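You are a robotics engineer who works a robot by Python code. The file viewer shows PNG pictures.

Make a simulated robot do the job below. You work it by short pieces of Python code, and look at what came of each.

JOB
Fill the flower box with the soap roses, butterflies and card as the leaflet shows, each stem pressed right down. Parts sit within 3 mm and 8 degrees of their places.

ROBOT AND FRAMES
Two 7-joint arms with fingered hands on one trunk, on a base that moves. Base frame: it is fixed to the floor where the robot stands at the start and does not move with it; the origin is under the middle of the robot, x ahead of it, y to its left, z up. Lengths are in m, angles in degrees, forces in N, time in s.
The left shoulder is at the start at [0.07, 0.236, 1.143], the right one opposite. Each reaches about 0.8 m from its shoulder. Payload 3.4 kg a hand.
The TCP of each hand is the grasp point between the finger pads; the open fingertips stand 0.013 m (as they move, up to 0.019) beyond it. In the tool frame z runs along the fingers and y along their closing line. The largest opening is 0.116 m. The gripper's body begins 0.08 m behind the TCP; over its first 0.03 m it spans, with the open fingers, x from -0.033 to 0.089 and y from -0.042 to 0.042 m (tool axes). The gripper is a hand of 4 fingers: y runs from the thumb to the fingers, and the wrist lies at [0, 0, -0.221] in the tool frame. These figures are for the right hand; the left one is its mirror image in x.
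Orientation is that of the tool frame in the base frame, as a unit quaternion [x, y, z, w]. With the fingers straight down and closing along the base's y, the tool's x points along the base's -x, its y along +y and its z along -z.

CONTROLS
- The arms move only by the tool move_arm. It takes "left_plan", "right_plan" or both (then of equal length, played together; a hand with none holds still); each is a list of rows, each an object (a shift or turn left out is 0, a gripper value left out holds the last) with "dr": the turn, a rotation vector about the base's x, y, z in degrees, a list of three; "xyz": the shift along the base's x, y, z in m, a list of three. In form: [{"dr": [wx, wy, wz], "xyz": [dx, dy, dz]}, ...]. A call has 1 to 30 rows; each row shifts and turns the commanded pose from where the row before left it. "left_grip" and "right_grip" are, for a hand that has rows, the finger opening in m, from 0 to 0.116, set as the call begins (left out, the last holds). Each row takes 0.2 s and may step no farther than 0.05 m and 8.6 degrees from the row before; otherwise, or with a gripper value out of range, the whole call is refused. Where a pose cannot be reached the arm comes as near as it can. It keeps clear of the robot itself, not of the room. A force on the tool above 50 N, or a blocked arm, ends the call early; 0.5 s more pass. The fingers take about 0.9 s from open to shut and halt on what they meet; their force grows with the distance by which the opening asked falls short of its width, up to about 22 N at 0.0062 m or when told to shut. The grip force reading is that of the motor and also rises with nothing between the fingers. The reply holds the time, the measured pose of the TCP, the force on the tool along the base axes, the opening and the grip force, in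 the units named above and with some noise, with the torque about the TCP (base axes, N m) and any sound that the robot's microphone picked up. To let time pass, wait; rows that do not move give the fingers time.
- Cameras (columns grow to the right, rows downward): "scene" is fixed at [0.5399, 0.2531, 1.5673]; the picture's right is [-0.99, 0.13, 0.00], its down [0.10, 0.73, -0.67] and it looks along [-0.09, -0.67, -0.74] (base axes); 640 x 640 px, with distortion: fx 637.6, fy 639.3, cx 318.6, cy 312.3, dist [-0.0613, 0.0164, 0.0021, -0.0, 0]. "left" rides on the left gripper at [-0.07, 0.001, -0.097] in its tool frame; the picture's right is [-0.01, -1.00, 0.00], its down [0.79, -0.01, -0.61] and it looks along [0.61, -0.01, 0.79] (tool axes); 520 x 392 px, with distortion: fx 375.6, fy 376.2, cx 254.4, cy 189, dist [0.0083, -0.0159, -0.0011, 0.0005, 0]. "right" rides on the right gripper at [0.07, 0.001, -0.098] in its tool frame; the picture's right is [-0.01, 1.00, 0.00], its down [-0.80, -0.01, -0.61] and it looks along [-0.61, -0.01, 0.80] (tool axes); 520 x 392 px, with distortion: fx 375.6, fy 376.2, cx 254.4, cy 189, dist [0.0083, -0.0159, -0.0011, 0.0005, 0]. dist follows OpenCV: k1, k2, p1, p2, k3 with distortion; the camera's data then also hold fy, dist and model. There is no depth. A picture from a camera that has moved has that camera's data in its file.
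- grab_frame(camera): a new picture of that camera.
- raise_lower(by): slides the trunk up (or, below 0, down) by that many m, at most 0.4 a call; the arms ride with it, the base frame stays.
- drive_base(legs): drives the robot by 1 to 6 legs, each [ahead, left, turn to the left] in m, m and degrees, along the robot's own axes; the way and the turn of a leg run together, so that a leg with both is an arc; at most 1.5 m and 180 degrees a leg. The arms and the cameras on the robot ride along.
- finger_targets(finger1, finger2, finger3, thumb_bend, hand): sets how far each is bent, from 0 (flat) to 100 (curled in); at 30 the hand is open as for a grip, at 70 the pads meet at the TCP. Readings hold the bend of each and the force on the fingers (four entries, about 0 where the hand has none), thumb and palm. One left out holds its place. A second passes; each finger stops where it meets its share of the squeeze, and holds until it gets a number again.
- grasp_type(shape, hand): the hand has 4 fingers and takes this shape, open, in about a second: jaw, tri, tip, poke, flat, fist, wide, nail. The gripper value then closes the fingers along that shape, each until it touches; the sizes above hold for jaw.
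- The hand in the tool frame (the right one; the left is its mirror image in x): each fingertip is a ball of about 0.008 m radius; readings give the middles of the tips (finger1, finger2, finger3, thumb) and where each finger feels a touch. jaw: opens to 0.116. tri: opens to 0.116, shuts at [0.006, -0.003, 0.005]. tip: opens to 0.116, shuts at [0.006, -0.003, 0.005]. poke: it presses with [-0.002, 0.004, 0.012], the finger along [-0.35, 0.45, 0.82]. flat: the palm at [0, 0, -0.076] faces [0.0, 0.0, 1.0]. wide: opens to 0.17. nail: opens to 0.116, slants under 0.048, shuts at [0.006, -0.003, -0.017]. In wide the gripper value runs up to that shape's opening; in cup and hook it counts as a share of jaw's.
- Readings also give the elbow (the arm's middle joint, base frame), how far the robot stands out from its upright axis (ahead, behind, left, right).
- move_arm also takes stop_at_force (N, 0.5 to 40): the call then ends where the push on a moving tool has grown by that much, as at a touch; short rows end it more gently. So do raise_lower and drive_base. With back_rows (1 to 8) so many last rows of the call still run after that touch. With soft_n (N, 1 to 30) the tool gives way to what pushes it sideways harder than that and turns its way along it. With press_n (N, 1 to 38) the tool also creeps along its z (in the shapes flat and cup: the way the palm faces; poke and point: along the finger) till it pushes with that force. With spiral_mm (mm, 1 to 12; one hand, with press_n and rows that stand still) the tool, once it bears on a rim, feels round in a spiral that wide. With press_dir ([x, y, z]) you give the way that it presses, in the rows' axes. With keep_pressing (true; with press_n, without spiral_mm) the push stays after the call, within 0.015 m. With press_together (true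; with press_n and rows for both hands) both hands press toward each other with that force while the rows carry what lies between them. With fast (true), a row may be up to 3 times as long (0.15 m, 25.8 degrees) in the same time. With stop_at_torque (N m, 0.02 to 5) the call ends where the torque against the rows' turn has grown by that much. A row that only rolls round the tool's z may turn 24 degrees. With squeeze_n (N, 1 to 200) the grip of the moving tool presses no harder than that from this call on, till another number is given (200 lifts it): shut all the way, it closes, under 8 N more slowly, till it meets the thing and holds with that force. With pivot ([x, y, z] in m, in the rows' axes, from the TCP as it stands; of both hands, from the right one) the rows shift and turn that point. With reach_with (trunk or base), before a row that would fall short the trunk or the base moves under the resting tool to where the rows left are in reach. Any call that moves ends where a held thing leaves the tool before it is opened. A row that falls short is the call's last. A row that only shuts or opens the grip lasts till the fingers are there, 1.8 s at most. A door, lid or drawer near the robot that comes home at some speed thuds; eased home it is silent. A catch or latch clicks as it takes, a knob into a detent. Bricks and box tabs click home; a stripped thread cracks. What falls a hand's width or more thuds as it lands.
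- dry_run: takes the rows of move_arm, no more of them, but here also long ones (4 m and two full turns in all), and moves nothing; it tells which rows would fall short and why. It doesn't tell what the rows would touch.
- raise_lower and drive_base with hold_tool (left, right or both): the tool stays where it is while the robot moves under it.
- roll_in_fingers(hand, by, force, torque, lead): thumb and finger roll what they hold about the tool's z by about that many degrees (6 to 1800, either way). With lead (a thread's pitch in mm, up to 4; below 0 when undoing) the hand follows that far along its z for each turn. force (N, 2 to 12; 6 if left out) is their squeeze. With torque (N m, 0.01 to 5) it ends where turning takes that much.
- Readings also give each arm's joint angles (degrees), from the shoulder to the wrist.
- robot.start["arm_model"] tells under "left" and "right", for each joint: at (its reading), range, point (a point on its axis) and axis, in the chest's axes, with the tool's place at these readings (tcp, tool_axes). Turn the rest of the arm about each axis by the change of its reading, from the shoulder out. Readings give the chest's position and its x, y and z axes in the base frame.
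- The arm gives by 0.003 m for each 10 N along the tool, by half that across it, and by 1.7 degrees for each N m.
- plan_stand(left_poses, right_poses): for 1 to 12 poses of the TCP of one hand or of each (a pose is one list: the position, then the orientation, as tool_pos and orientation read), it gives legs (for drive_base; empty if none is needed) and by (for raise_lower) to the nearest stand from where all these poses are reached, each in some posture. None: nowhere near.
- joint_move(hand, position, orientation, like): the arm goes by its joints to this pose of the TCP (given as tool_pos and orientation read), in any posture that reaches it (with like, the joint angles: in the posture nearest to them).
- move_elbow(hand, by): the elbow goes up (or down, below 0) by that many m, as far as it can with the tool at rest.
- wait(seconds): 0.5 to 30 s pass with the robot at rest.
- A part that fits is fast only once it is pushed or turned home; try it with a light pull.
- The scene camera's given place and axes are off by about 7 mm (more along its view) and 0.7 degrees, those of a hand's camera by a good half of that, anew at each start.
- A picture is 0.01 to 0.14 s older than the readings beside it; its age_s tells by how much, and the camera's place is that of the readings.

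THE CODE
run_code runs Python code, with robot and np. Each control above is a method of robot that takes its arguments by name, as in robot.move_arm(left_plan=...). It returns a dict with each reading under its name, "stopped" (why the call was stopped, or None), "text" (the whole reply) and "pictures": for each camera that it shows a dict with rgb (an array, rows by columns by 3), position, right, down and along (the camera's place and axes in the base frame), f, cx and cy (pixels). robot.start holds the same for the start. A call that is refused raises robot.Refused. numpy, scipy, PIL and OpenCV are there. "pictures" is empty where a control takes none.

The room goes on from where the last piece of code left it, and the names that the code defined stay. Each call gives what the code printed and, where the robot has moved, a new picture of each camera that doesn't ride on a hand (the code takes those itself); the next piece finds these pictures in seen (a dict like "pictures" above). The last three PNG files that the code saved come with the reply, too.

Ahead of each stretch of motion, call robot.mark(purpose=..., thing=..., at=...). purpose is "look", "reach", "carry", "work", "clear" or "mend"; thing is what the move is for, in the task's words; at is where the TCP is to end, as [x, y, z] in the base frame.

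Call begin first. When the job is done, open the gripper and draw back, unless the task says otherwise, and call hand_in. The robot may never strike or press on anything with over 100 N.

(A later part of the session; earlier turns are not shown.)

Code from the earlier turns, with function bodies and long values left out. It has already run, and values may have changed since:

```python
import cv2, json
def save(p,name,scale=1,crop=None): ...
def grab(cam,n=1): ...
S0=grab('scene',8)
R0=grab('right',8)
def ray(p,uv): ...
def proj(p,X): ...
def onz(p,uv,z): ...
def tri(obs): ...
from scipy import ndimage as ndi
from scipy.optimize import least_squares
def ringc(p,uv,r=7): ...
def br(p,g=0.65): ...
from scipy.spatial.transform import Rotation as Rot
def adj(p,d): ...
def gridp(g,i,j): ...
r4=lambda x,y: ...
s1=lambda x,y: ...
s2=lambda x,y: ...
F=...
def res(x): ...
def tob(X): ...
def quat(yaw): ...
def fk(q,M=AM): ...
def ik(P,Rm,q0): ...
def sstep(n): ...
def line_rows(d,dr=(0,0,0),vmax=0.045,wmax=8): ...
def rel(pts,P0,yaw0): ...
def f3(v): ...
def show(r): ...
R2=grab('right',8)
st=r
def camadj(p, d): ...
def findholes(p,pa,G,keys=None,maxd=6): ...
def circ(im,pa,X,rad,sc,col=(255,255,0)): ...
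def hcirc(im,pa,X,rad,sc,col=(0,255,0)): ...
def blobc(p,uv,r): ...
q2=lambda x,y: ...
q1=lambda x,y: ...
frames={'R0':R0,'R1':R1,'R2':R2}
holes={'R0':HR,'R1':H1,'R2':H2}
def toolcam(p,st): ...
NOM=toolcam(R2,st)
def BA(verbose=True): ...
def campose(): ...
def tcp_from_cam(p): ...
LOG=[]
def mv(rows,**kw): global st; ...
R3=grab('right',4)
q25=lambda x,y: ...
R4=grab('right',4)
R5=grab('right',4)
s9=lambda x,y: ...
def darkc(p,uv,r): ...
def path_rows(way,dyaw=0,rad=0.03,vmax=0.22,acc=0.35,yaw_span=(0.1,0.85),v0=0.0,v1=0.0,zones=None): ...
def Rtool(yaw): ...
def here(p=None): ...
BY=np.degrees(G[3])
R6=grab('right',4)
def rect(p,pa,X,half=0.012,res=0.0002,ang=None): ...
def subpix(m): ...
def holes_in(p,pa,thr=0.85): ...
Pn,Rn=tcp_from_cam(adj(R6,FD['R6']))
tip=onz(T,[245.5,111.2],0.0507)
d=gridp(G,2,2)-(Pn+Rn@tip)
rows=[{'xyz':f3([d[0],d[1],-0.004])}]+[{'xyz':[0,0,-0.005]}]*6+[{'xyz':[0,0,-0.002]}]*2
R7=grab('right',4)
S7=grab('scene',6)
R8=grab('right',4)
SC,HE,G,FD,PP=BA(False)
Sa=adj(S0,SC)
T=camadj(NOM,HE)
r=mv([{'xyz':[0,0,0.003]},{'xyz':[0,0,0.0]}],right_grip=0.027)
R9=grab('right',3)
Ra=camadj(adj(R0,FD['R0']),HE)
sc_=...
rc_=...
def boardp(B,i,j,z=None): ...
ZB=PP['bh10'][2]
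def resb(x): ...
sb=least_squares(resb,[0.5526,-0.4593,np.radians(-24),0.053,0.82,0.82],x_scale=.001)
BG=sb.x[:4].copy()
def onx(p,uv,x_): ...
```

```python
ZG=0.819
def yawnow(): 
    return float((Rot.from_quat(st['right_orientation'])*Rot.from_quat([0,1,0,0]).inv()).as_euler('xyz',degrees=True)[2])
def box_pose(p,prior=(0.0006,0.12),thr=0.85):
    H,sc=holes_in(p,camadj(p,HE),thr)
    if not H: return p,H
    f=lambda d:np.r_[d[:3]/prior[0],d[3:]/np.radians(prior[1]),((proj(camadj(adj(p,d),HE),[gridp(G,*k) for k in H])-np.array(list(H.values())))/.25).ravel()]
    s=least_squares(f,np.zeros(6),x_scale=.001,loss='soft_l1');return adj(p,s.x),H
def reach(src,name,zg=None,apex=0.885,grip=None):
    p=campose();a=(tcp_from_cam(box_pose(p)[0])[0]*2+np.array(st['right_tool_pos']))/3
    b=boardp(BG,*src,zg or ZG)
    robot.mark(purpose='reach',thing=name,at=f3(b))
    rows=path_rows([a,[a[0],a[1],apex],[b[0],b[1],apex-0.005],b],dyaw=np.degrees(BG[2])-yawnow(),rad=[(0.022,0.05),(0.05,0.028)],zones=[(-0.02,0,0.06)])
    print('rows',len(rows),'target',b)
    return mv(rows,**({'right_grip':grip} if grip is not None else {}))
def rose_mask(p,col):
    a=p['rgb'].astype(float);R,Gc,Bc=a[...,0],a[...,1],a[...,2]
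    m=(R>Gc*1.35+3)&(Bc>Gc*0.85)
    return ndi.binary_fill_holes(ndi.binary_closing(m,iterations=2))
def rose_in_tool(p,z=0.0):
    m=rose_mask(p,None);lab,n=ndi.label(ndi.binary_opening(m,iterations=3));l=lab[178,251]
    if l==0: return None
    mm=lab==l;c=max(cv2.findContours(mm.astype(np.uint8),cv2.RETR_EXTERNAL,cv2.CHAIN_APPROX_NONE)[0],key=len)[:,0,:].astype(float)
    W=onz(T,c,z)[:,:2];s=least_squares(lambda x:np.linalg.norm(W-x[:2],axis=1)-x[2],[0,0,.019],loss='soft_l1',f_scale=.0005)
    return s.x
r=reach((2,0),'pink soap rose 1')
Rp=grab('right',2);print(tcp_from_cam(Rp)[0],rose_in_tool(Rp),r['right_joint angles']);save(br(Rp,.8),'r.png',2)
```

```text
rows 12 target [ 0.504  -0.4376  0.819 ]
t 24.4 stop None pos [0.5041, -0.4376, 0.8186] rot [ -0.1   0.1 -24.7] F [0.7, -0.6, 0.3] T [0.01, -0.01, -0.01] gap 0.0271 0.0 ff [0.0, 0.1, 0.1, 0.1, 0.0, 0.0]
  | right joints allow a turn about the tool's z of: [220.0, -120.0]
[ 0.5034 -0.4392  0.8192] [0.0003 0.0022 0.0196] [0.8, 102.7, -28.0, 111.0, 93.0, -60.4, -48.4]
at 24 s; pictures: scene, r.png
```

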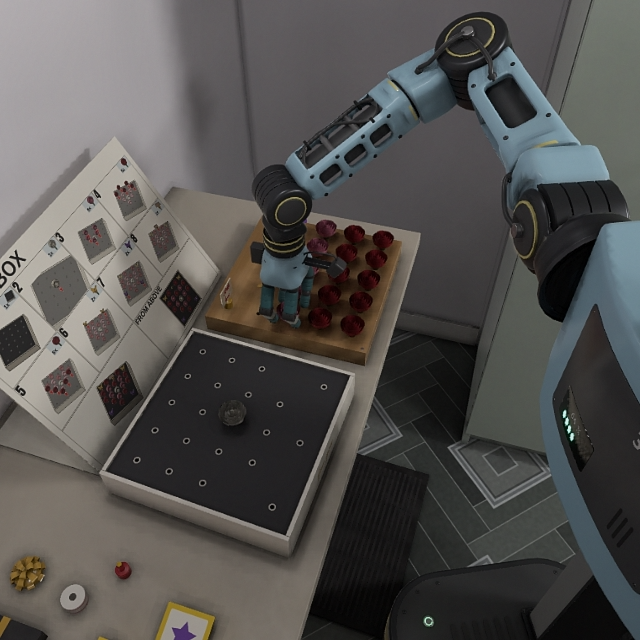

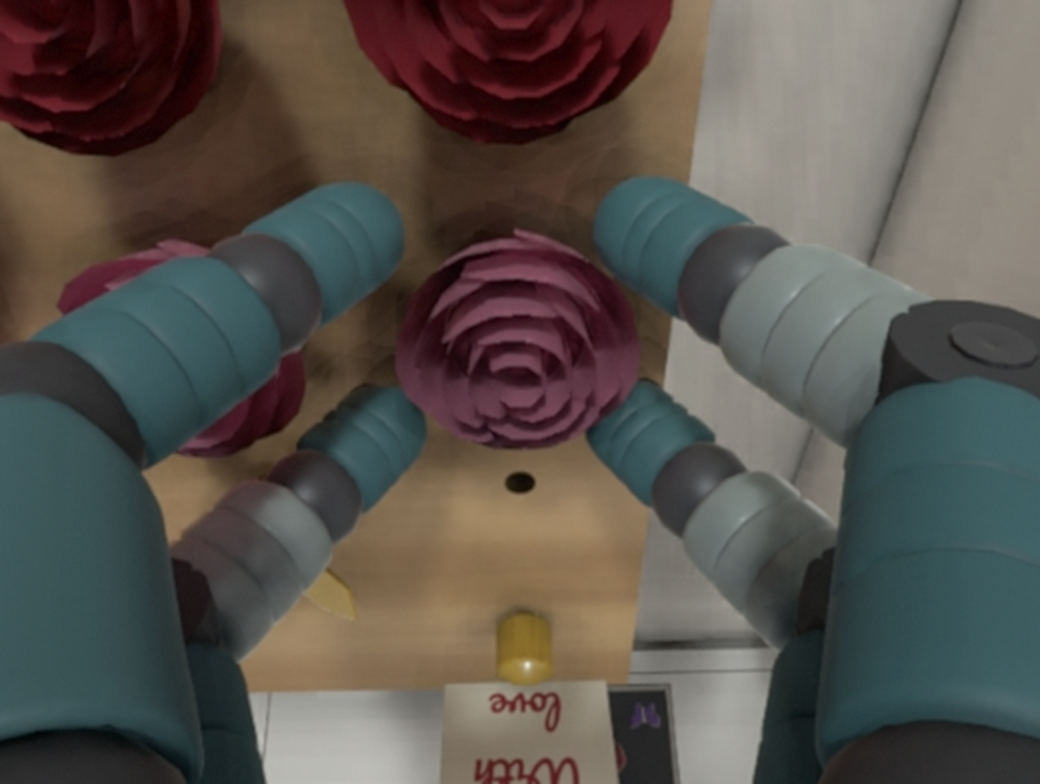

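```python
uv=darkc(Rp,q1(520,482),10);Pn,Rn=tcp_from_cam(Rp)
print(onz(T,uv,Pn[2]-ZB),Rn.T@(boardp(BG,1,0)-Pn),Rot.from_matrix(Rn@Rtool(0).T).as_euler('xyz',degrees=True))
for n,p in (('R2',R2),('R3',R3),('R4',R4),('R5',R5),('R6',R6),('R7',R7),('R8',R8),('R9',R9),('Rp',Rp)):
    Pn_,Rn_=tcp_from_cam(p);print(n,Pn_,Rot.from_matrix(Rn_@Rtool(0).T).as_euler('xyz',degrees=True))
print([ (l['right_tool_pos']) for l in LOG])
print(tcp_from_cam(box_pose(R9)[0])[0])
```

```text
[-0.0538  0.0026  0.0268] [-0.0528  0.002   0.0266] [ -0.1661   0.1722 -24.635 ]
R2 [ 0.5506 -0.4591  0.8852] [  0.2244   0.0473 -23.789 ]
R3 [ 0.5499 -0.4575  0.8181] [  0.1699   0.1203 -23.8775]
R4 [ 0.552  -0.4574  0.8189] [  0.0466   0.1725 -23.8154]
R5 [ 0.5515 -0.4585  0.8889] [  0.1121   0.2045 -23.8703]
R6 [ 0.5994 -0.2413  0.869 ] [ -0.0877   0.3213 -27.077 ]
R7 [ 0.5992 -0.2395  0.8345] [ -0.0733   0.2638 -27.0288]
R8 [ 0.5984 -0.2395  0.8339] [ -0.0451   0.0239 -27.0112]
R9 [ 0.5973 -0.239   0.8341] [ -0.0293   0.0812 -27.027 ]
Rp [ 0.5034 -0.4392  0.8192] [ -0.1661   0.1722 -24.635 ]
[[0.551, -0.4574, 0.8188], [0.5531, -0.4581, 0.8177], [0.5528, -0.4579, 0.8888], [0.6, -0.2397, 0.8704], [0.5992, -0.2382, 0.8341], [0.6007, -0.2384, 0.8338], [0.599, -0.2388, 0.8351], [0.5041, -0.4376, 0.8186]]
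[ 0.5977 -0.2391  0.8333]
at 24 s; pictures: none, as the robot has not moved
```

```python
RB=np.array([0.0011,0.0007,0.0001])
def meas(p=None,box=False):
    p=p or campose();q,H=(box_pose(p) if box else (p,{}));a=tcp_from_cam(q)[0];w=3 if H else 2
    return (a*w+np.array(st['right_tool_pos'])-RB)/(w+1)
def close_on(off,sq=10):
    d=Rtool(yawnow())@np.array([off[0],off[1],0])
    return mv([{'xyz':f3(d)}],right_grip=0.0,squeeze_n=sq)
ZTIP=0.7682
CB=np.zeros(3)
def carry(dst,name,tipxy=(-0.001,-0.0015),apex=0.908,hover=0.007):
    global tipz
    a=meas();tipz=a[2]-ZTIP
    b=gridp(G,*dst)+[0,0,hover]-Rtool(BY)@np.array([tipxy[0],tipxy[1],tipz])
    robot.mark(purpose='carry',thing=name,at=f3(b))
    c=b+CB
    rows=path_rows([a,[a[0],a[1],apex],[c[0],c[1],apex],c],dyaw=BY-yawnow(),rad=[(0.035,0.05),(0.05,0.028)],zones=[(0,0.022,0.07)],yaw_span=(0.3,0.85))
    print('rows',len(rows),'target',b,'tipz',tipz)
    return mv(rows),b
def stem_tip(p,win=(225,85,275,135),dbg=False):
    x0,y0,x1,y1=win;sc=6
    a=cv2.resize(p['rgb'][y0:y1,x0:x1].astype(np.float32),None,fx=sc,fy=sc,interpolation=cv2.INTER_CUBIC)
    g=a[...,1]-np.maximum(a[...,0],a[...,2]);g=g/(a.mean(2)+25)
    m=g>0.45*np.percentile(g,99);lab,n=ndi.label(m);l=1+np.argmax(ndi.sum(m,lab,range(1,n+1)));m=lab==l
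    ys,xs=np.nonzero(m);top=ys.min();sel=ys<top+5*sc
    return np.array([x0+(xs[sel].mean()+.5)/sc-.5,y0+(top+.5)/sc-.5]),float(np.percentile(g,99)),m.sum()/sc/sc
print('check on silver',stem_tip(R6),stem_tip(R5))
BY=np.degrees(G[3])
r=close_on([0.0,0.003]);print(r['right_fingertips'])
Rc=grab('right',2)
r,b=carry((1,1),'pink soap rose 1');print(r['right_fingertips'],r['right_joint angles'])
Rh=grab('right',4);print(stem_tip(Rh),meas(Rh,True));save(np.hstack([br(Rc,.8),br(Rh,.8)]),'r.png',1.5);save(br(Rh,.8),'r2.png',8,(205,75,290,150))
```

```text
check on silver (array([244.9575, 112.0833]), 0.2706848382949829, np.float64(135.22222222222223)) (array([246.8187, 111.25  ]), 0.29284438490867615, np.float64(102.77777777777777))
t 25.9 stop None pos [0.5046, -0.4348, 0.8186] rot [ -0.2   0.1 -24.7] F [0.8, -0.4, 0.2] T [-0.05, 0.0, -0.02] gap 0.0137 10.0 ff [9.2, 8.5, 9.3, 0.0, 7.9, 0.1]
  | right joints allow a turn about the tool's z of: [220.0, -120.0]
[[0.0188, 0.0139, 0.003], [-0.0198, 0.0131, 0.0039], [-0.0196, -0.0131, 0.0034], [0.0184, -0.0127, 0.0033]]
rows 13 target [ 0.6646 -0.2193  0.8705] tipz 0.050981889363851285
t 29.7 stop None pos [0.6665, -0.2173, 0.869] rot [ -0.1   0.1 -26.8] F [0.4, 1.0, -0.2] T [0.01, 0.02, -0.02] gap 0.0129 10.6 ff [9.2, 9.1, 11.6, 0.0, 8.4, 0.1]
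  | right joints allow a turn about the tool's z of: [200.0, -140.0]
[[0.0189, 0.0119, 0.0039], [-0.0198, 0.0131, 0.0039], [-0.0196, -0.0131, 0.0034], [0.0191, -0.0114, 0.0029]] [-61.6, 145.1, 39.2, 90.3, 116.7, -59.3, -25.8]
(array([246.5871, 106.75  ]), 0.26214465498924255, np.float64(121.91666666666667)) [ 0.6655 -0.2181  0.8689]
at 30 s; pictures: scene, r.png, r2.png
```

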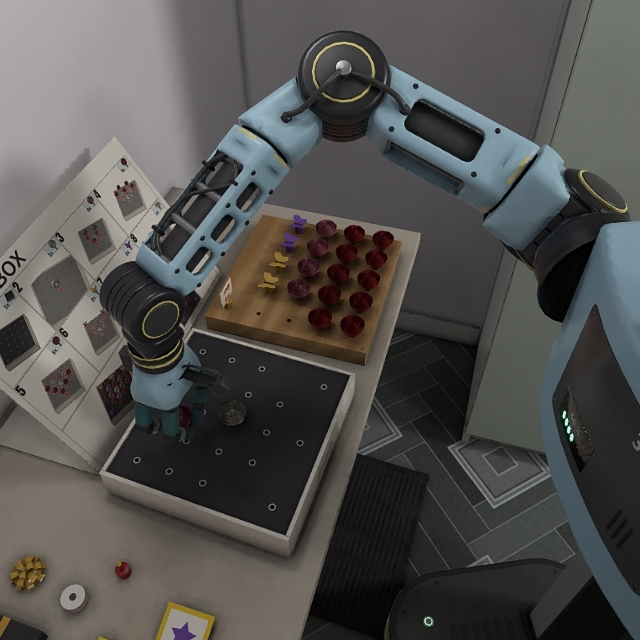

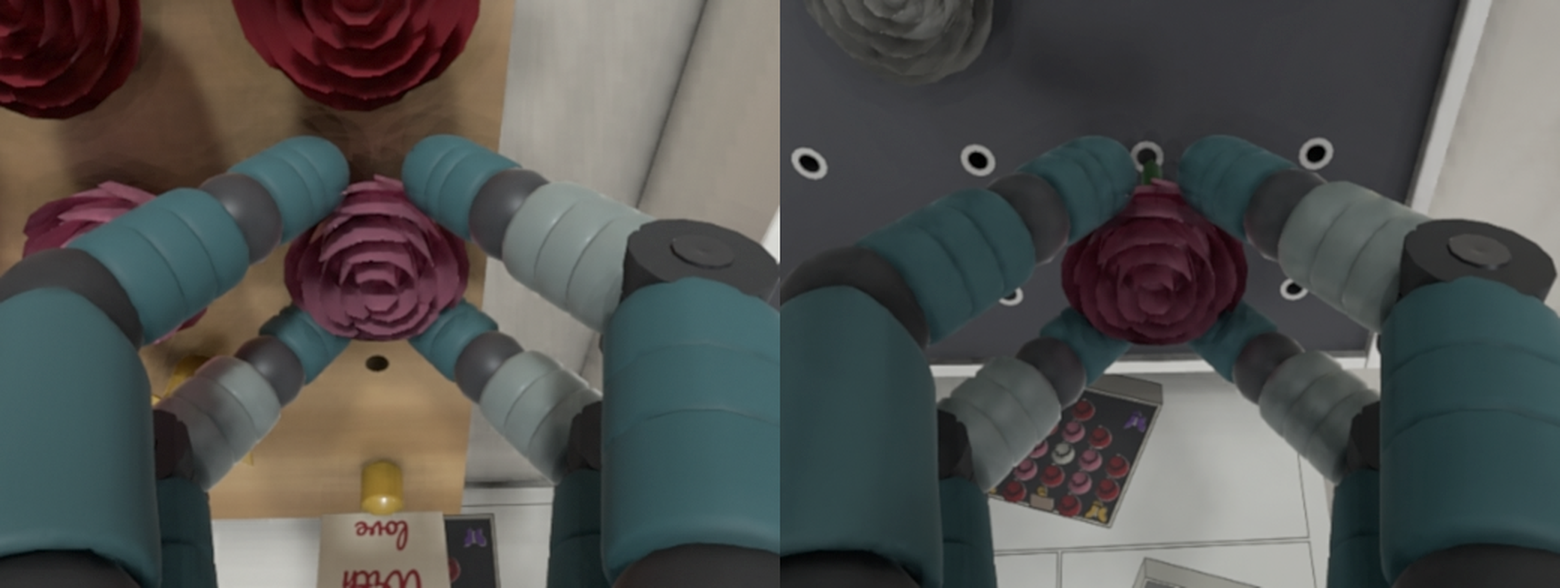

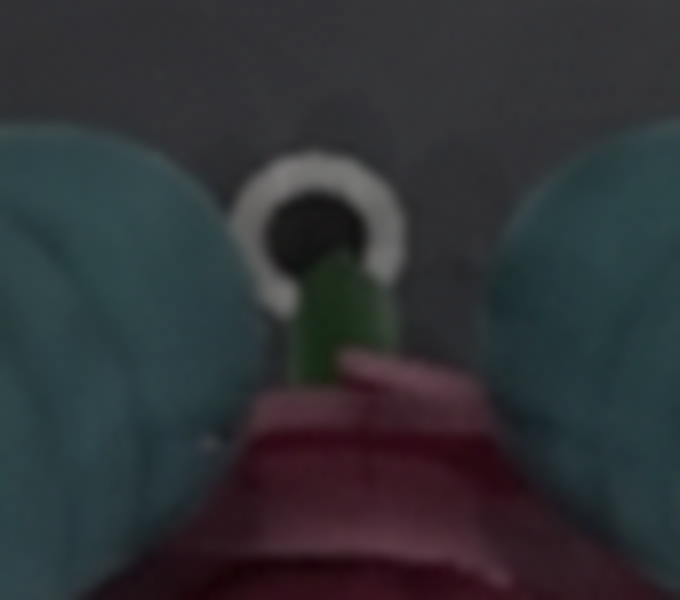

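```python
def offset(dst,Rh,uv=None,tz=None):
    q,H=box_pose(Rh);Pn,Rn=tcp_from_cam(q)
    if uv is None: uv=stem_tip(Rh)[0]+[0.6,-0.9]
    tp=onz(T,uv,tz or tipz);d=gridp(G,*dst)-(Pn+Rn@tp)
    print('holes',list(H),'TCP',Pn,'tip',tp,'d',d);return d,Pn,tp
DEPTH=0.0289
def insert(dst,name,d,Pn,force=9,depth=None):
    depth=depth or DEPTH
    end=Pn+d-[0,0,depth];robot.mark(purpose='work',thing=name+': press the stem down',at=f3(end))
    tot=-d[2]+depth+0.005;first=min(0.003,-d[2]*0.5);n=int(np.ceil((tot-first)/0.005))
    rows=[{'xyz':f3([d[0],d[1],-first])}]+[{'xyz':[0,0,-float((tot-first)/n)]}]*n
    r=mv(rows,stop_at_force=force);print('expected end',end,'got',meas(box=True));return r
d,Pn,tp=offset((1,1),Rh)
print(robot.dry_run(right_plan=[{'xyz':f3(d-[0,0,0.034])}])['text'].split('\n')[0])
r=insert((1,1),'pink soap rose 1',d,Pn);print(r['right_joint angles'])
Ri=grab('right',2);save(br(Ri,.8),'r.png',2)
```

```text
holes [(1, 3), (1, 2), (0, 0), (1, 0)] TCP [ 0.6655 -0.2182  0.8689] tip [ 0.0011 -0.0015  0.051 ] d [ 0.0009 -0.0021 -0.0054]
every row is in reach
t 32.5 stop stopped in row 9 (right hand): the force on the tool changed by as much as was asked; the commanded pose now lies on the row's line, as far along as the tool got pos [0.666, -0.2196, 0.8352] rot [  0.   0. -27.] F [-2.6, 1.4, 1.6] T [0.0, 0.0, -0.04] gap 0.0131 9.8 ff [10.4, 9.2, 12.2, 0.0, 10.3, 0.0]
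  | right joints allow a turn about the tool's z of: [200.0, -140.0] / heard: snap / stopped in row 9 (right hand): the force on the tool changed by as much as was asked; the commanded pose now lies on the row's line, as far along as the tool got
expected end [ 0.6665 -0.2202  0.8346] got [ 0.6652 -0.2202  0.8349]
[-66.2, 146.1, 38.5, 88.3, 115.2, -55.5, -25.8]
at 33 s; pictures: scene, r.png
```

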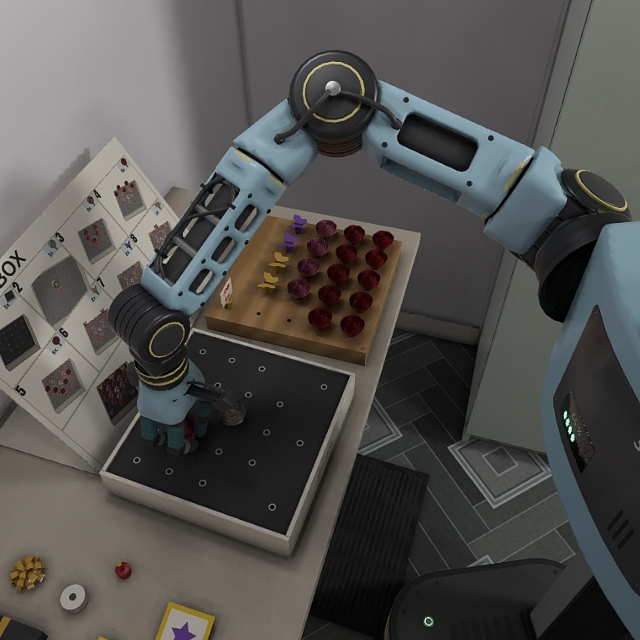

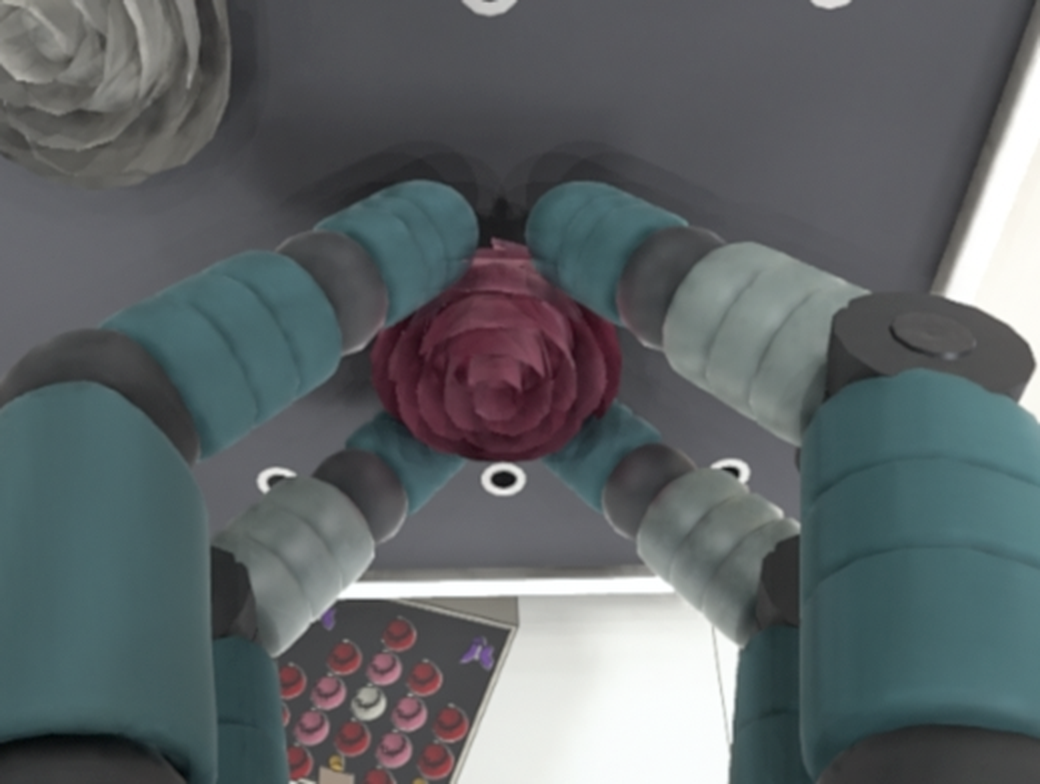

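```python
C=np.array(st['chest position']);qs=np.array(st['right_joint angles'])
off=meas()-(fk(qs)[0]+C);print(off)
a=meas(box=True)
qa,e=ik(np.r_[a[:2],0.89]-C-off,Rtool(BY),qs);print(qa,e)
b=boardp(BG,2,1,0.89)
for q0 in ([85,95,-85,105,85,-75,-55],[60,95,-70,105,85,-75,-55],[40,95,-50,105,85,-75,-55]):
    q,e=ik(b-C-off,Rtool(-24.3),np.array(q0,float));print(np.round(q),e,fk(q)[2][3]+C)
    print(np.array([fk(qa+(q-qa)*s)[0]+C+off for s in np.linspace(0,1,9)]))
```

```text
[-0.0004 -0.0033 -0.0019]
[-59.6002 144.      40.2975  90.3149 117.5762 -62.1669 -26.5157] 0.00021689071862082245
[ 81. 104. -88. 110.  90. -83. -60.] 0.0003447153146543417 [ 0.1801 -0.4864  1.1509]
[[ 0.6652 -0.2202  0.89  ]
 [ 0.666  -0.3443  0.9508]
 [ 0.6313 -0.4487  1.0011]
 [ 0.5756 -0.524   1.024 ]
 [ 0.5192 -0.5661  1.0155]
 [ 0.4788 -0.5761  0.9841]
 [ 0.4616 -0.5599  0.9445]
 [ 0.4653 -0.5263  0.9105]
 [ 0.4822 -0.4858  0.89  ]]
[ 61. 105. -72. 110.  94. -78. -60.] 0.00047345282931260044 [ 0.1839 -0.4853  1.1741]
[[ 0.6652 -0.2202  0.89  ]
 [ 0.6657 -0.3287  0.939 ]
 [ 0.6392 -0.4214  0.9802]
 [ 0.5953 -0.4915  1.002 ]
 [ 0.5474 -0.5353  1.0004]
 [ 0.5077 -0.5526  0.9794]
 [ 0.4836 -0.5463  0.9476]
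 [ 0.4763 -0.5217  0.9153]
 [ 0.4822 -0.4858  0.89  ]]
[ 42. 108. -57. 110.  98. -73. -60.] 0.0009286051169038388 [ 0.1901 -0.4821  1.1993]
[[ 0.6652 -0.2202  0.89  ]
 [ 0.6649 -0.3137  0.9281]
 [ 0.6446 -0.3951  0.9608]
 [ 0.6101 -0.4595  0.9802]
 [ 0.5699 -0.5036  0.9829]
 [ 0.5324 -0.5265  0.9698]
 [ 0.5039 -0.5291  0.9457]
 [ 0.4873 -0.5142  0.9171]
 [ 0.4822 -0.4858  0.89  ]]
at 33 s; pictures: none, as the robot has not moved
```

```python
robot.mark(purpose='clear',thing='pink soap rose 1',at=[0.665,-0.220,0.885])
r=mv([{'xyz':[0,0,z]} for z in (0.001,0.008,0.016,0.017,0.008)],right_grip=0.027)
Rk=grab('right',2)
b=boardp(BG,2,1,0.875)
robot.mark(purpose='reach',thing='pink soap rose 2',at=f3(boardp(BG,2,1,ZG)))
r=robot.joint_move(hand='right',position=f3(b+RB),orientation=f3(quat(np.degrees(BG[2]))),like=[65,104,-76,110,93,-78,-60]);st=r;show(r);print(r['right_joint angles'],r['right_elbow'])
Rp=grab('right',2);print(meas(Rp));save(np.hstack([br(Rk,.8),br(Rp,.8)]),'r.png',1.5)
```

```text
t 34.0 stop None pos [0.6655, -0.2202, 0.8834] rot [ -0.1   0.1 -26.9] F [-0.9, -0.1, -0.6] T [0.02, 0.0, -0.03] gap 0.0272 0.0 ff [0.0, 0.1, 0.0, 0.0, 0.0, 0.0]
  | right joints allow a turn about the tool's z of: [200.0, -140.0]
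t 38.1 stop None pos [0.4834, -0.4848, 0.8764] rot [  0.1  -0.1 -24.5] F [-1.0, -0.5, 0.0] T [-0.02, 0.01, 0.01] gap 0.0269 0.0 ff [0.0, 0.0, 0.0, 0.0, 0.1, 0.1]
[61.9, 104.2, -75.6, 109.9, 92.0, -75.3, -59.4] [0.1861, -0.4904, 1.1697]
[ 0.482  -0.486   0.8756]
at 38 s; pictures: scene, r.png
```

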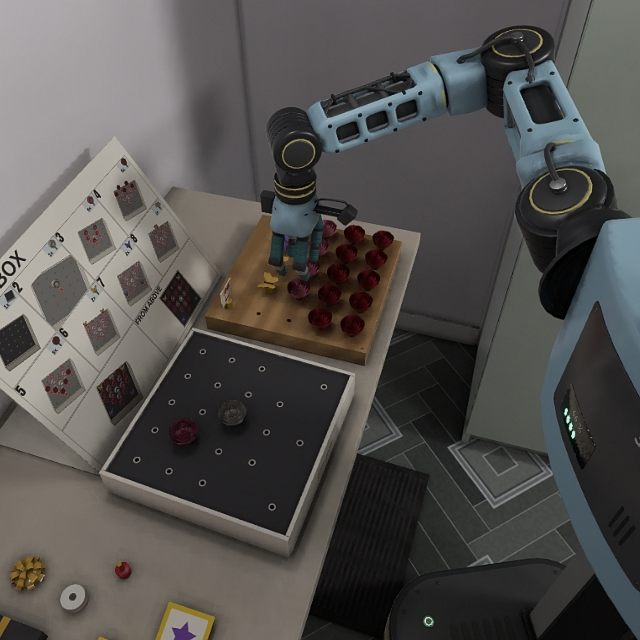

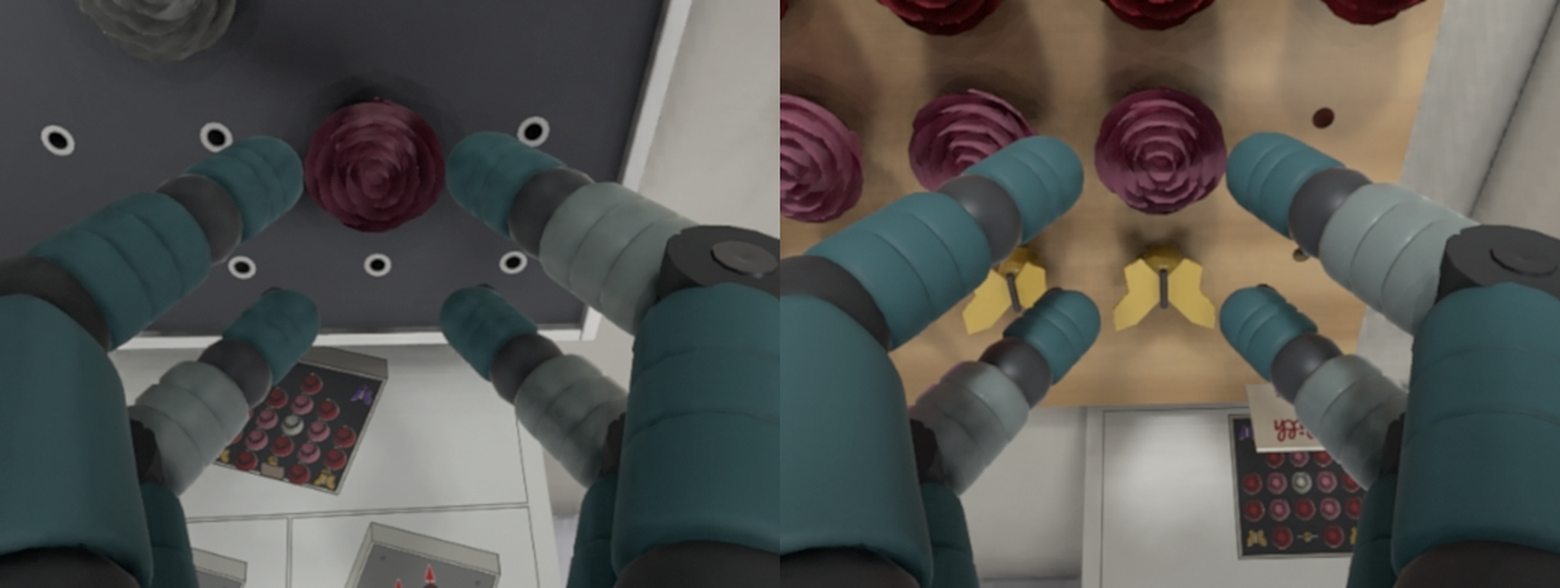

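```python
def rose_in_tool(p,z=0.0):
    m=rose_mask(p,None);lab,n=ndi.label(ndi.binary_opening(m,iterations=3));u,v=np.int32(proj(T,[0,0,z]));l=lab[v,u]
    if l==0: return None
    mm=lab==l;c=max(cv2.findContours(mm.astype(np.uint8),cv2.RETR_EXTERNAL,cv2.CHAIN_APPROX_NONE)[0],key=len)[:,0,:].astype(float)
    W=onz(T,c,z)[:,:2];s=least_squares(lambda x:np.linalg.norm(W-x[:2],axis=1)-x[2],[0,0,.019],loss='soft_l1',f_scale=.0005)
    return s.x
a=meas(Rp);o=rose_in_tool(Rp,a[2]-0.819);print(o)
d=Rtool(yawnow())@np.array([o[0]+0.0005,o[1],0]);dz=ZG-a[2]
r=mv([{'xyz':f3([d[0],d[1],dz*.2])}]+[{'xyz':[0,0,float(dz*f)]} for f in (.33,.27,.14,.06)])
Rp2=grab('right',2);o=rose_in_tool(Rp2);print(o,meas(Rp2))
if np.hypot(*o[:2])<0.003:
    r=close_on([o[0]+0.0005,o[1]+0.0005]);print(r['right_fingertips'])
    r,b=carry((1,3),'pink soap rose 2',tipxy=(0,-0.0015));print(r['right_fingertips'],r['right_joint angles'],r['right_elbow'])
    Rh=grab('right',4);d,Pn,tp=offset((1,3),Rh);save(np.hstack([br(Rp2,.8),br(Rh,.8)]),'r.png',1.5);save(br(Rh,.8),'r2.png',8,(205,75,290,150));print(stem_tip(Rh))
```

```text
[-0.      0.0011  0.019 ]
t 39.5 stop None pos [0.4833, -0.4855, 0.8171] rot [  0.2  -0.1 -24.5] F [0.0, 0.9, 0.4] T [-0.02, -0.02, 0.0] gap 0.0269 0.0 ff [0.0, 0.0, 0.0, 0.0, 0.1, 0.1]
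  | right joints allow a turn about the tool's z of: [230.0, -110.0]
[-0.002   0.0003  0.0199] [ 0.4817 -0.486   0.8172]
t 40.3 stop None pos [0.4834, -0.4837, 0.8175] rot [  0.1  -0.1 -24.5] F [0.3, -0.6, 0.5] T [0.03, 0.0, -0.05] gap 0.0099 4.0 ff [1.6, 1.2, 1.5, 0.0, 1.6, 0.0]
  | right joints allow a turn about the tool's z of: [230.0, -110.0]
[[0.0192, 0.0137, 0.0056], [-0.0196, 0.0156, 0.0052], [-0.0191, -0.0145, 0.0055], [0.0185, -0.0136, 0.0048]]
rows 12 target [ 0.6209 -0.3072  0.8686] tipz 0.0490814507465539
t 43.3 stop None pos [0.6236, -0.3073, 0.8691] rot [ -0.3   0.2 -26.7] F [-0.2, 0.5, -0.1] T [-0.02, -0.01, 0.02] gap 0.011 9.5 ff [11.9, 8.1, 12.8, 0.1, 8.1, 0.0]
  | right joints allow a turn about the tool's z of: [200.0, -140.0]
[[0.0198, 0.0096, 0.0042], [-0.0187, 0.0119, 0.003], [-0.0199, -0.0132, 0.0033], [0.0201, -0.0087, 0.0026]] [65.0, 63.7, -68.5, 99.4, 79.1, -90.9, -29.8] [0.3522, -0.4516, 1.0924]
holes [(1, 4), (1, 3), (1, 2)] TCP [ 0.6231 -0.3078  0.8694] tip [ 0.0017 -0.0006  0.0491] d [-0.0008 -0.0006 -0.0078]
(array([248.5672, 107.25  ]), 0.31241366267204285, np.float64(125.27777777777777))
at 43 s; pictures: scene, r.png, r2.png
```

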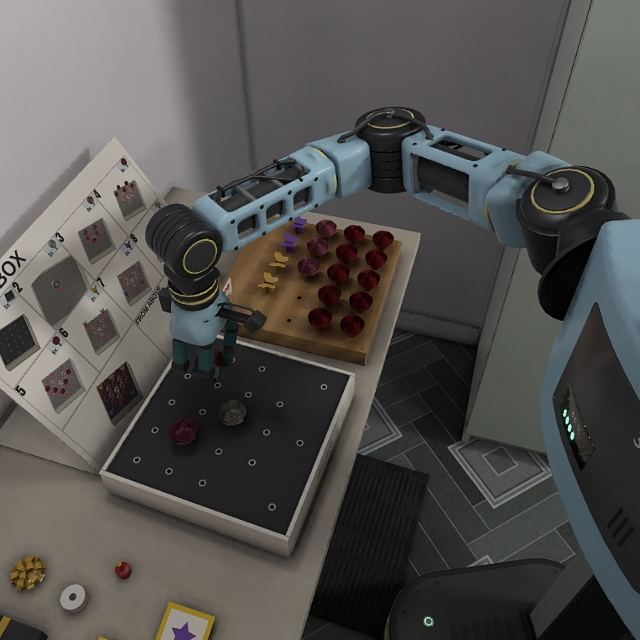

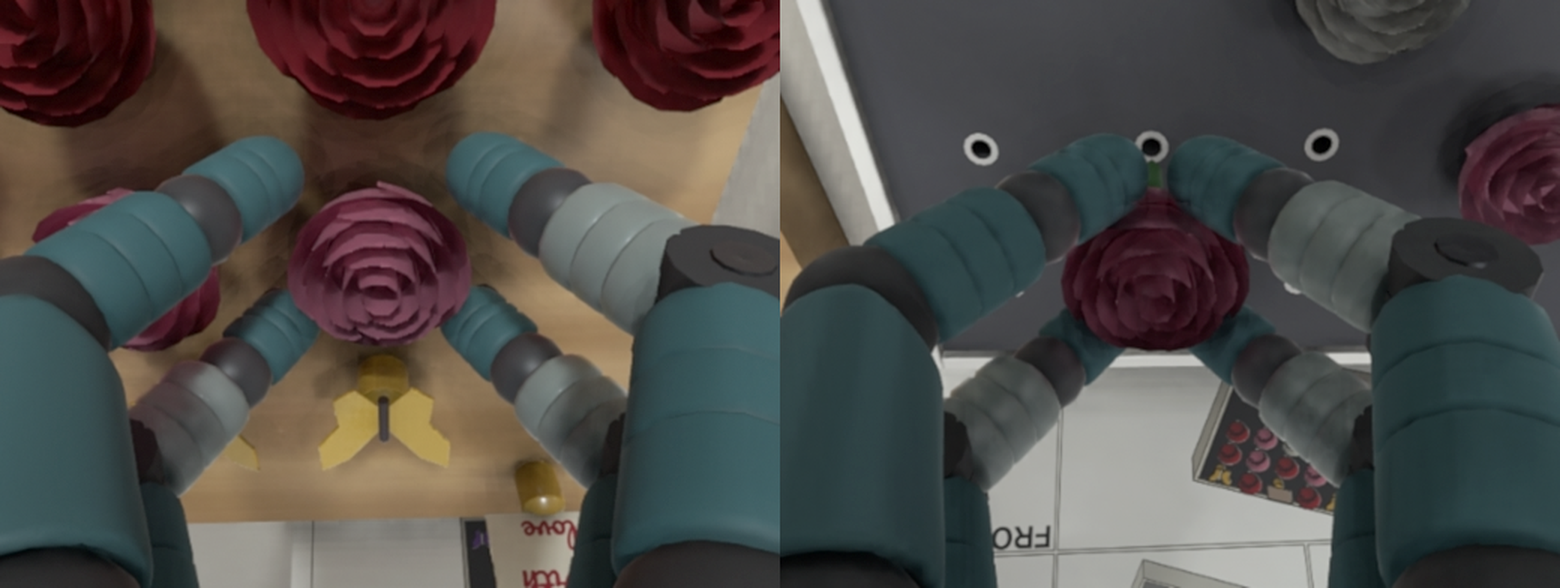

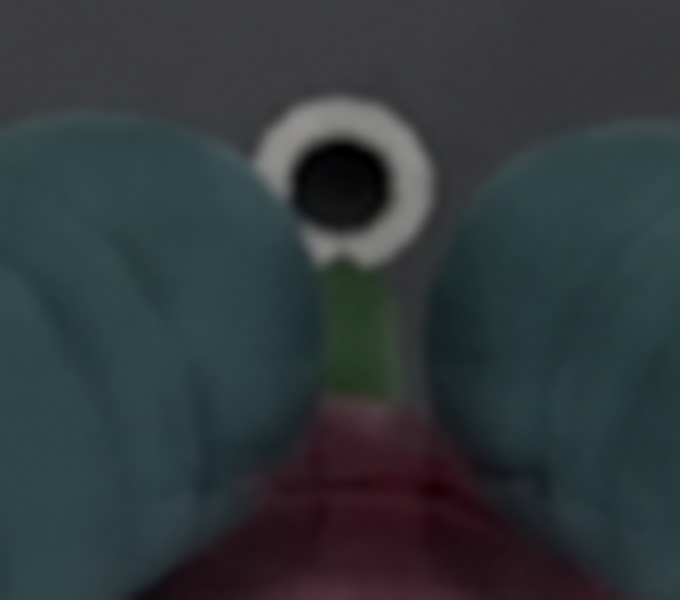

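```python
def stem_tip(p,win=(228,88,272,130),dbg=False):
    x0,y0,x1,y1=win;sc=6
    a=cv2.resize(p['rgb'][y0:y1,x0:x1].astype(np.float32),None,fx=sc,fy=sc,interpolation=cv2.INTER_CUBIC)
    g=a[...,1]-np.maximum(a[...,0],a[...,2]);g=g/(a.mean(2)+25)
    m=g>0.45*np.percentile(g,99);lab,n=ndi.label(m);l=1+np.argmax(ndi.sum(m,lab,range(1,n+1)));m=lab==l
    ys,xs=np.nonzero(m);top=ys.min();sel=ys<top+2*sc
    return np.array([x0+(xs[sel].mean()+.5)/sc-.5,y0+(top+.5)/sc-.5]),float(np.percentile(g,99)),m.sum()/sc/sc
print(stem_tip(Rh),stem_tip(R6))
def release(name,grip=0.027):
    a=meas();robot.mark(purpose='clear',thing=name,at=f3(a+[0,0,0.001]))
    return mv([{'xyz':[0,0,0.001]}],right_grip=grip)
def seated(r,end_z):
    return 'snap' in r['text'] and abs(meas(box=True)[2]-end_z)<0.002
d,Pn,tp=offset((1,3),Rh,uv=[247.6,106.4])
r=insert((1,3),'pink soap rose 2',d,Pn)
ZG=0.820
if seated(r,Pn[2]+d[2]-DEPTH):
    release('pink soap rose 2');Rk=grab('right',2)
    r=reach((2,2),'pink soap rose 3');Rp=grab('right',2);o=rose_in_tool(Rp);print(o,meas(Rp),r['right_joint angles'])
    save(np.hstack([br(Rk,.8),br(Rp,.8)]),'r.png',1.5)
```

```text
(array([247.6873, 107.25  ]), 0.31637880206108093, np.float64(124.52777777777777)) (array([244.9467, 112.0833]), 0.2779783010482788, np.float64(133.30555555555557))
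holes [(1, 4), (1, 3), (1, 2)] TCP [ 0.6231 -0.3078  0.8694] tip [ 0.0017 -0.0013  0.0491] d [-0.0005 -0.     -0.0078]
t 46.0 stop stopped in row 9 (right hand): the force on the tool changed by as much as was asked; the commanded pose now lies on the row's line, as far along as the tool got pos [0.6213, -0.306, 0.8329] rot [ -0.4   0.1 -26.8] F [-1.9, -0.4, 2.4] T [-0.05, -0.07, -0.08] gap 0.0114 10.3 ff [14.2, 8.3, 14.4, 0.0, 9.3, 0.1]
  | right joints allow a turn about the tool's z of: [200.0, -140.0] / heard: snap / stopped in row 9 (right hand): the force on the tool changed by as much as was asked; the commanded pose now lies on the row's line, as far along as the tool got
expected end [ 0.6226 -0.3079  0.8327] got [ 0.62   -0.3071  0.8333]
t 46.9 stop None pos [0.6214, -0.3057, 0.833] rot [ -0.3   0.2 -26.7] F [0.7, 0.2, 0.5] T [0.02, -0.02, -0.02] gap 0.0297 0.0 ff [0.1, 0.0, 0.1, 0.0, 0.0, 0.1]
  | right joints allow a turn about the tool's z of: [200.0, -140.0]
rows 14 target [ 0.4604 -0.5341  0.82  ]
t 50.3 stop None pos [0.4619, -0.5365, 0.8197] rot [ -0.1  -0.1 -24.7] F [0.6, 0.2, -0.2] T [-0.01, 0.02, 0.01] gap 0.0281 0.1 ff [0.0, 0.1, 0.1, 0.0, 0.2, 0.1]
  | right joints allow a turn about the tool's z of: [240.0, -100.0]
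[0.0022 0.0026 0.0195] [ 0.4616 -0.5371  0.8198] [55.7, 103.7, -81.7, 100.4, 93.4, -63.8, -69.0]
at 50 s; pictures: scene, r.png
```

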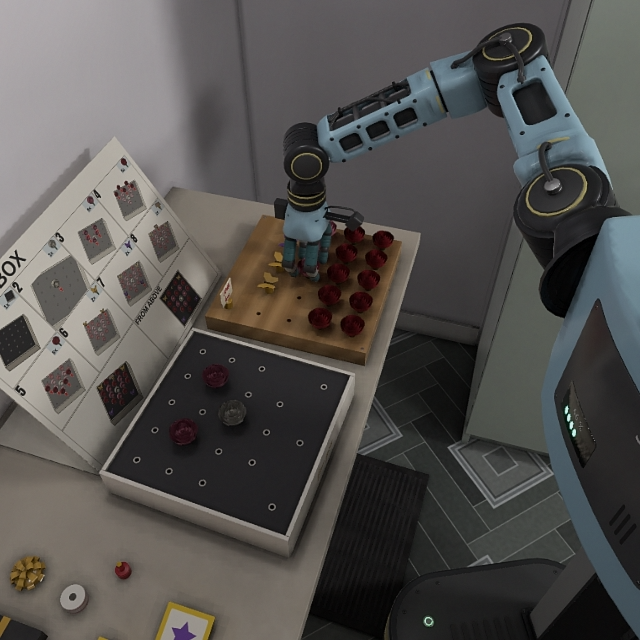

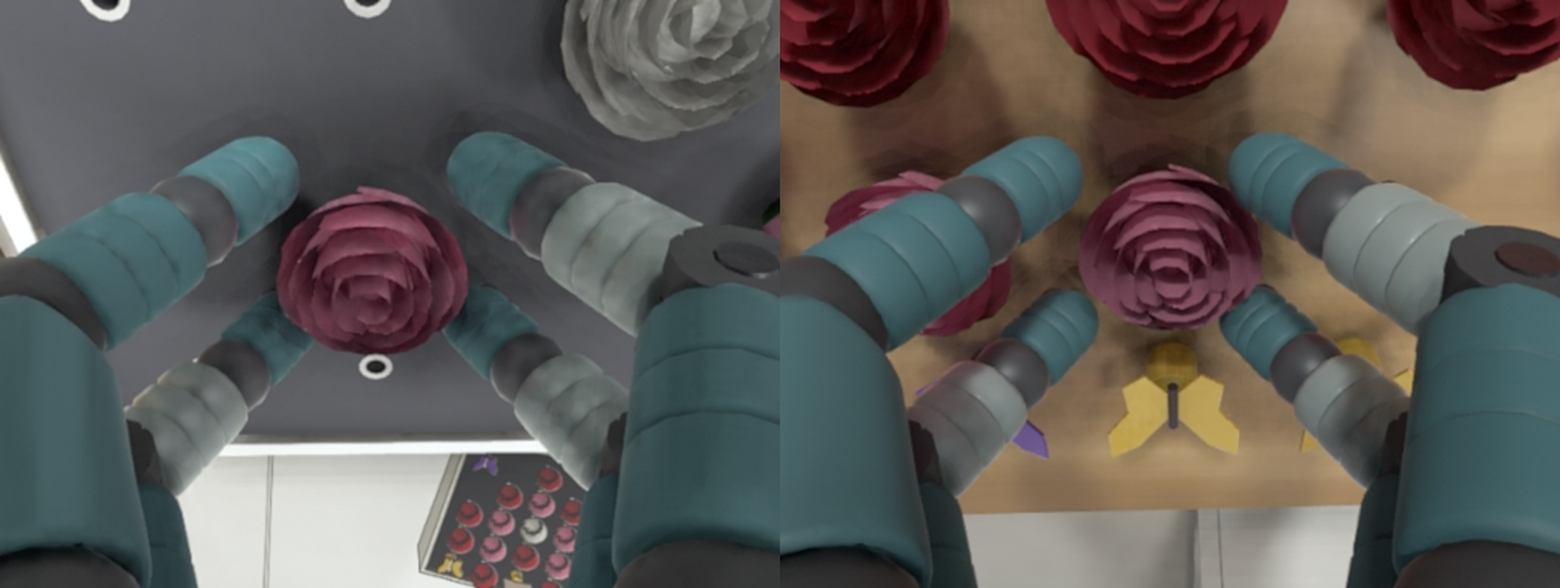

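```python
import re,ast
def cmdpose(n=4):
    out=[]
    for k in range(n):
        e=(k+.5)/n*0.001-0.0005
        t=robot.dry_run(right_plan=[{'xyz':[e,e,e]}])['text'];f=np.array(ast.literal_eval(t[t.find('[['):t.find(']]')+2]));out.append(f.mean(0)-e)
    return np.mean(out,0)-Rtool(yawnow())@np.mean(st['right_fingertips'],0)
print(cmdpose(),cmdpose(3),meas(),st['right_tool_pos'],boardp(BG,2,2,ZG))
print(robot.dry_run(right_plan=[{'xyz':[0,0,0]}]).keys())
```

```text
[ 0.4619 -0.5349  0.8201] [ 0.4619 -0.5349  0.8201] [ 0.4616 -0.5371  0.8198] [0.4619, -0.5365, 0.8197] [ 0.4604 -0.5341  0.82  ]
dict_keys(['stopped', 'text', 'every row is in reach', 'right fingertips at the last pose, as now bent (base frame)', 'pictures'])
at 50 s; pictures: scene
```

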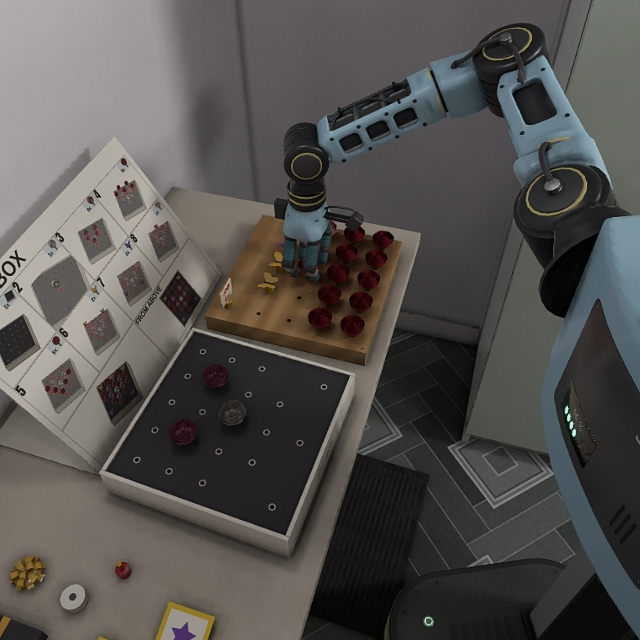

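```python
ERR=[]
def cpos(): return cmdpose(3)-RB
def reach(src,name,zg=None,apex=0.885,grip=None,off=(0,0)):
    a=cpos();b=boardp(BG,*src,zg or ZG)+Rtool(np.degrees(BG[2]))@np.array([off[0],off[1],0])
    robot.mark(purpose='reach',thing=name,at=f3(b));c=b+RBIAS
    rows=path_rows([a,[a[0],a[1],apex],[c[0],c[1],apex-0.005],c],dyaw=np.degrees(BG[2])-yawnow(),rad=[(0.022,0.05),(0.05,0.028)],zones=[(-0.02,0,0.06)])
    r=mv(rows,**({'right_grip':grip} if grip is not None else {}));e=meas()-c;ERR.append(('reach',src,e));print('rows',len(rows),'actual-cmd',e);return r
RBIAS=np.array([0.0,0.001,0.0])
def grip_rose(o,sq=10):
    d=Rtool(yawnow())@np.array([o[0],o[1],0])
    if np.hypot(o[0],o[1])>0.002:
        mv([{'xyz':f3(d)}]);d=d*0
    elif np.hypot(o[0],o[1])<0.001: d=d*0
    rows=[{'xyz':f3(d)}]+([{'xyz':[0,0,0]}] if np.any(d) else [])
    return mv(rows,right_grip=0.0,squeeze_n=sq)
def carry(dst,name,tipxy=(0.0,-0.001),apex=0.908,hover=0.007,ztip=None):
    global tipz
    tipz=meas()[2]-(ztip or ZTIP);a=cpos()
    b=gridp(G,*dst)+[0,0,hover]-Rtool(BY)@np.array([tipxy[0],tipxy[1],tipz])
    robot.mark(purpose='carry',thing=name,at=f3(b))
    c=b+CB
    rows=path_rows([a,[a[0],a[1],apex],[c[0],c[1],apex],c],dyaw=BY-yawnow(),rad=[(0.035,0.05),(0.05,0.028)],zones=[(0,0.022,0.07)],yaw_span=(0.3,0.85))
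    r=mv(rows);e=meas(box=True)-c;ERR.append(('carry',dst,e));print('rows',len(rows),'tipz',round(tipz,4),'actual-cmd',e,r['right_joint angles']);return r
def insert(dst,name,d,Pn,force=9,depth=None,lean=None):
    depth=depth or DEPTH;lean=np.zeros(3) if lean is None else lean
    end=Pn+d+lean-[0,0,depth];robot.mark(purpose='work',thing=name+': press the stem down',at=f3(end))
    tot=-d[2]+depth+0.005;first=min(0.003,-d[2]*0.5);n=int(np.ceil((tot-first)/0.005))
    w=np.zeros(n);w[2:5]=1/3
    rows=[{'xyz':f3([d[0],d[1],-first])}]+[{'xyz':f3([lean[0]*k,lean[1]*k,-(tot-first)/n])} for k in w]
    r=mv(rows,stop_at_force=force);g=meas(box=True);print('expected end',end,'got-expected',g-end);r['ok']=('snap' in r['text']) and abs(g[2]-end[2])<0.002;return r
def head_in_tool(p,z):
    m=rose_mask(p,None);lab,n=ndi.label(ndi.binary_opening(m,iterations=3));u,v=np.int32(proj(T,[0,0,z]));mm=lab==lab[v,u]
    c=max(cv2.findContours(mm.astype(np.uint8),cv2.RETR_EXTERNAL,cv2.CHAIN_APPROX_NONE)[0],key=len)[:,0,:].astype(float)
    W=onz(T,c,z)[:,:2];W=W[W[:,0]<0.004];s=least_squares(lambda x:np.r_[np.linalg.norm(W-x[:2],axis=1)-x[2],(x[2]-.0196)*8],[0,0,.0195],loss='soft_l1',f_scale=.0004)
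    return s.x
def hover_look(dst):
    global Rh,d,Pn,tp,lean
    Rh=grab('right',4);uv,q_,ar=stem_tip(Rh);uv=uv+[0.3,-0.9];d,Pn,tp=offset(dst,Rh,uv)
    h=head_in_tool(Rh,tipz+ZTIP-0.819);h[0]+=0.0007
    lean=Rtool(BY)@np.r_[tp[:2]-h[:2],0]*0.8;print('stem',uv,round(q_,2),round(ar),'head',h,'lean',lean)
    return q_>0.15 and ar>40 and np.hypot(*d[:2])<0.004 and np.linalg.norm(lean)<0.004
print('earlier head',head_in_tool(Rh,0.0491+ZTIP-0.819))
r=grip_rose([0.0022,0.003]);print(r['right_fingertips'])
r=carry((2,1),'pink soap rose 3');ok=hover_look((2,1));print(ok)
save(br(Rh,.8),'r.png',2);save(br(Rh,.8),'r2.png',8,(205,75,290,150))
```

```text
earlier head [-0.0026 -0.0007  0.0196]
t 50.9 stop None pos [0.4618, -0.5312, 0.8201] rot [ -0.1  -0.1 -24.8] F [0.2, 0.9, 0.7] T [0.0, 0.0, 0.0] gap 0.0281 0.1 ff [0.1, 0.0, 0.0, 0.0, 0.0, 0.0]
  | right joints allow a turn about the tool's z of: [240.0, -100.0]
t 52.2 stop None pos [0.4619, -0.5311, 0.82] rot [ -0.1  -0.1 -24.7] F [0.2, 0.4, 0.7] T [-0.02, -0.01, -0.02] gap 0.0129 9.2 ff [7.3, 6.1, 9.1, 0.0, 5.0, 0.0]
  | right joints allow a turn about the tool's z of: [240.0, -100.0]
[[0.019, 0.0127, 0.0041], [-0.019, 0.0122, 0.0045], [-0.0186, -0.0129, 0.0039], [0.0192, -0.0122, 0.0033]]
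t 56.4 stop None pos [0.6223, -0.1947, 0.8699] rot [  0.2   0.1 -26.8] F [-0.8, -0.5, -0.7] T [0.01, 0.0, 0.0] gap 0.0136 10.4 ff [9.3, 8.4, 11.8, 0.0, 8.5, 0.0]
  | right joints allow a turn about the tool's z of: [190.0, -160.0]
rows 15 tipz 0.0512 actual-cmd [ 0.0005  0.0021 -0.0008] [66.0, 49.8, -68.7, 102.9, 75.6, -95.5, -13.7]
holes [(2, 3), (2, 0)] TCP [ 0.6223 -0.1959  0.87  ] tip [ 0.0015 -0.0024  0.0512] d [ 0.0011 -0.0015 -0.0063]
stem [245.0744 104.85  ] 0.31 99 head [-0.0068 -0.0014  0.0196] lean [-0.0062  0.0023  0.    ]
False
at 56 s; pictures: scene, r.png, r2.png
```

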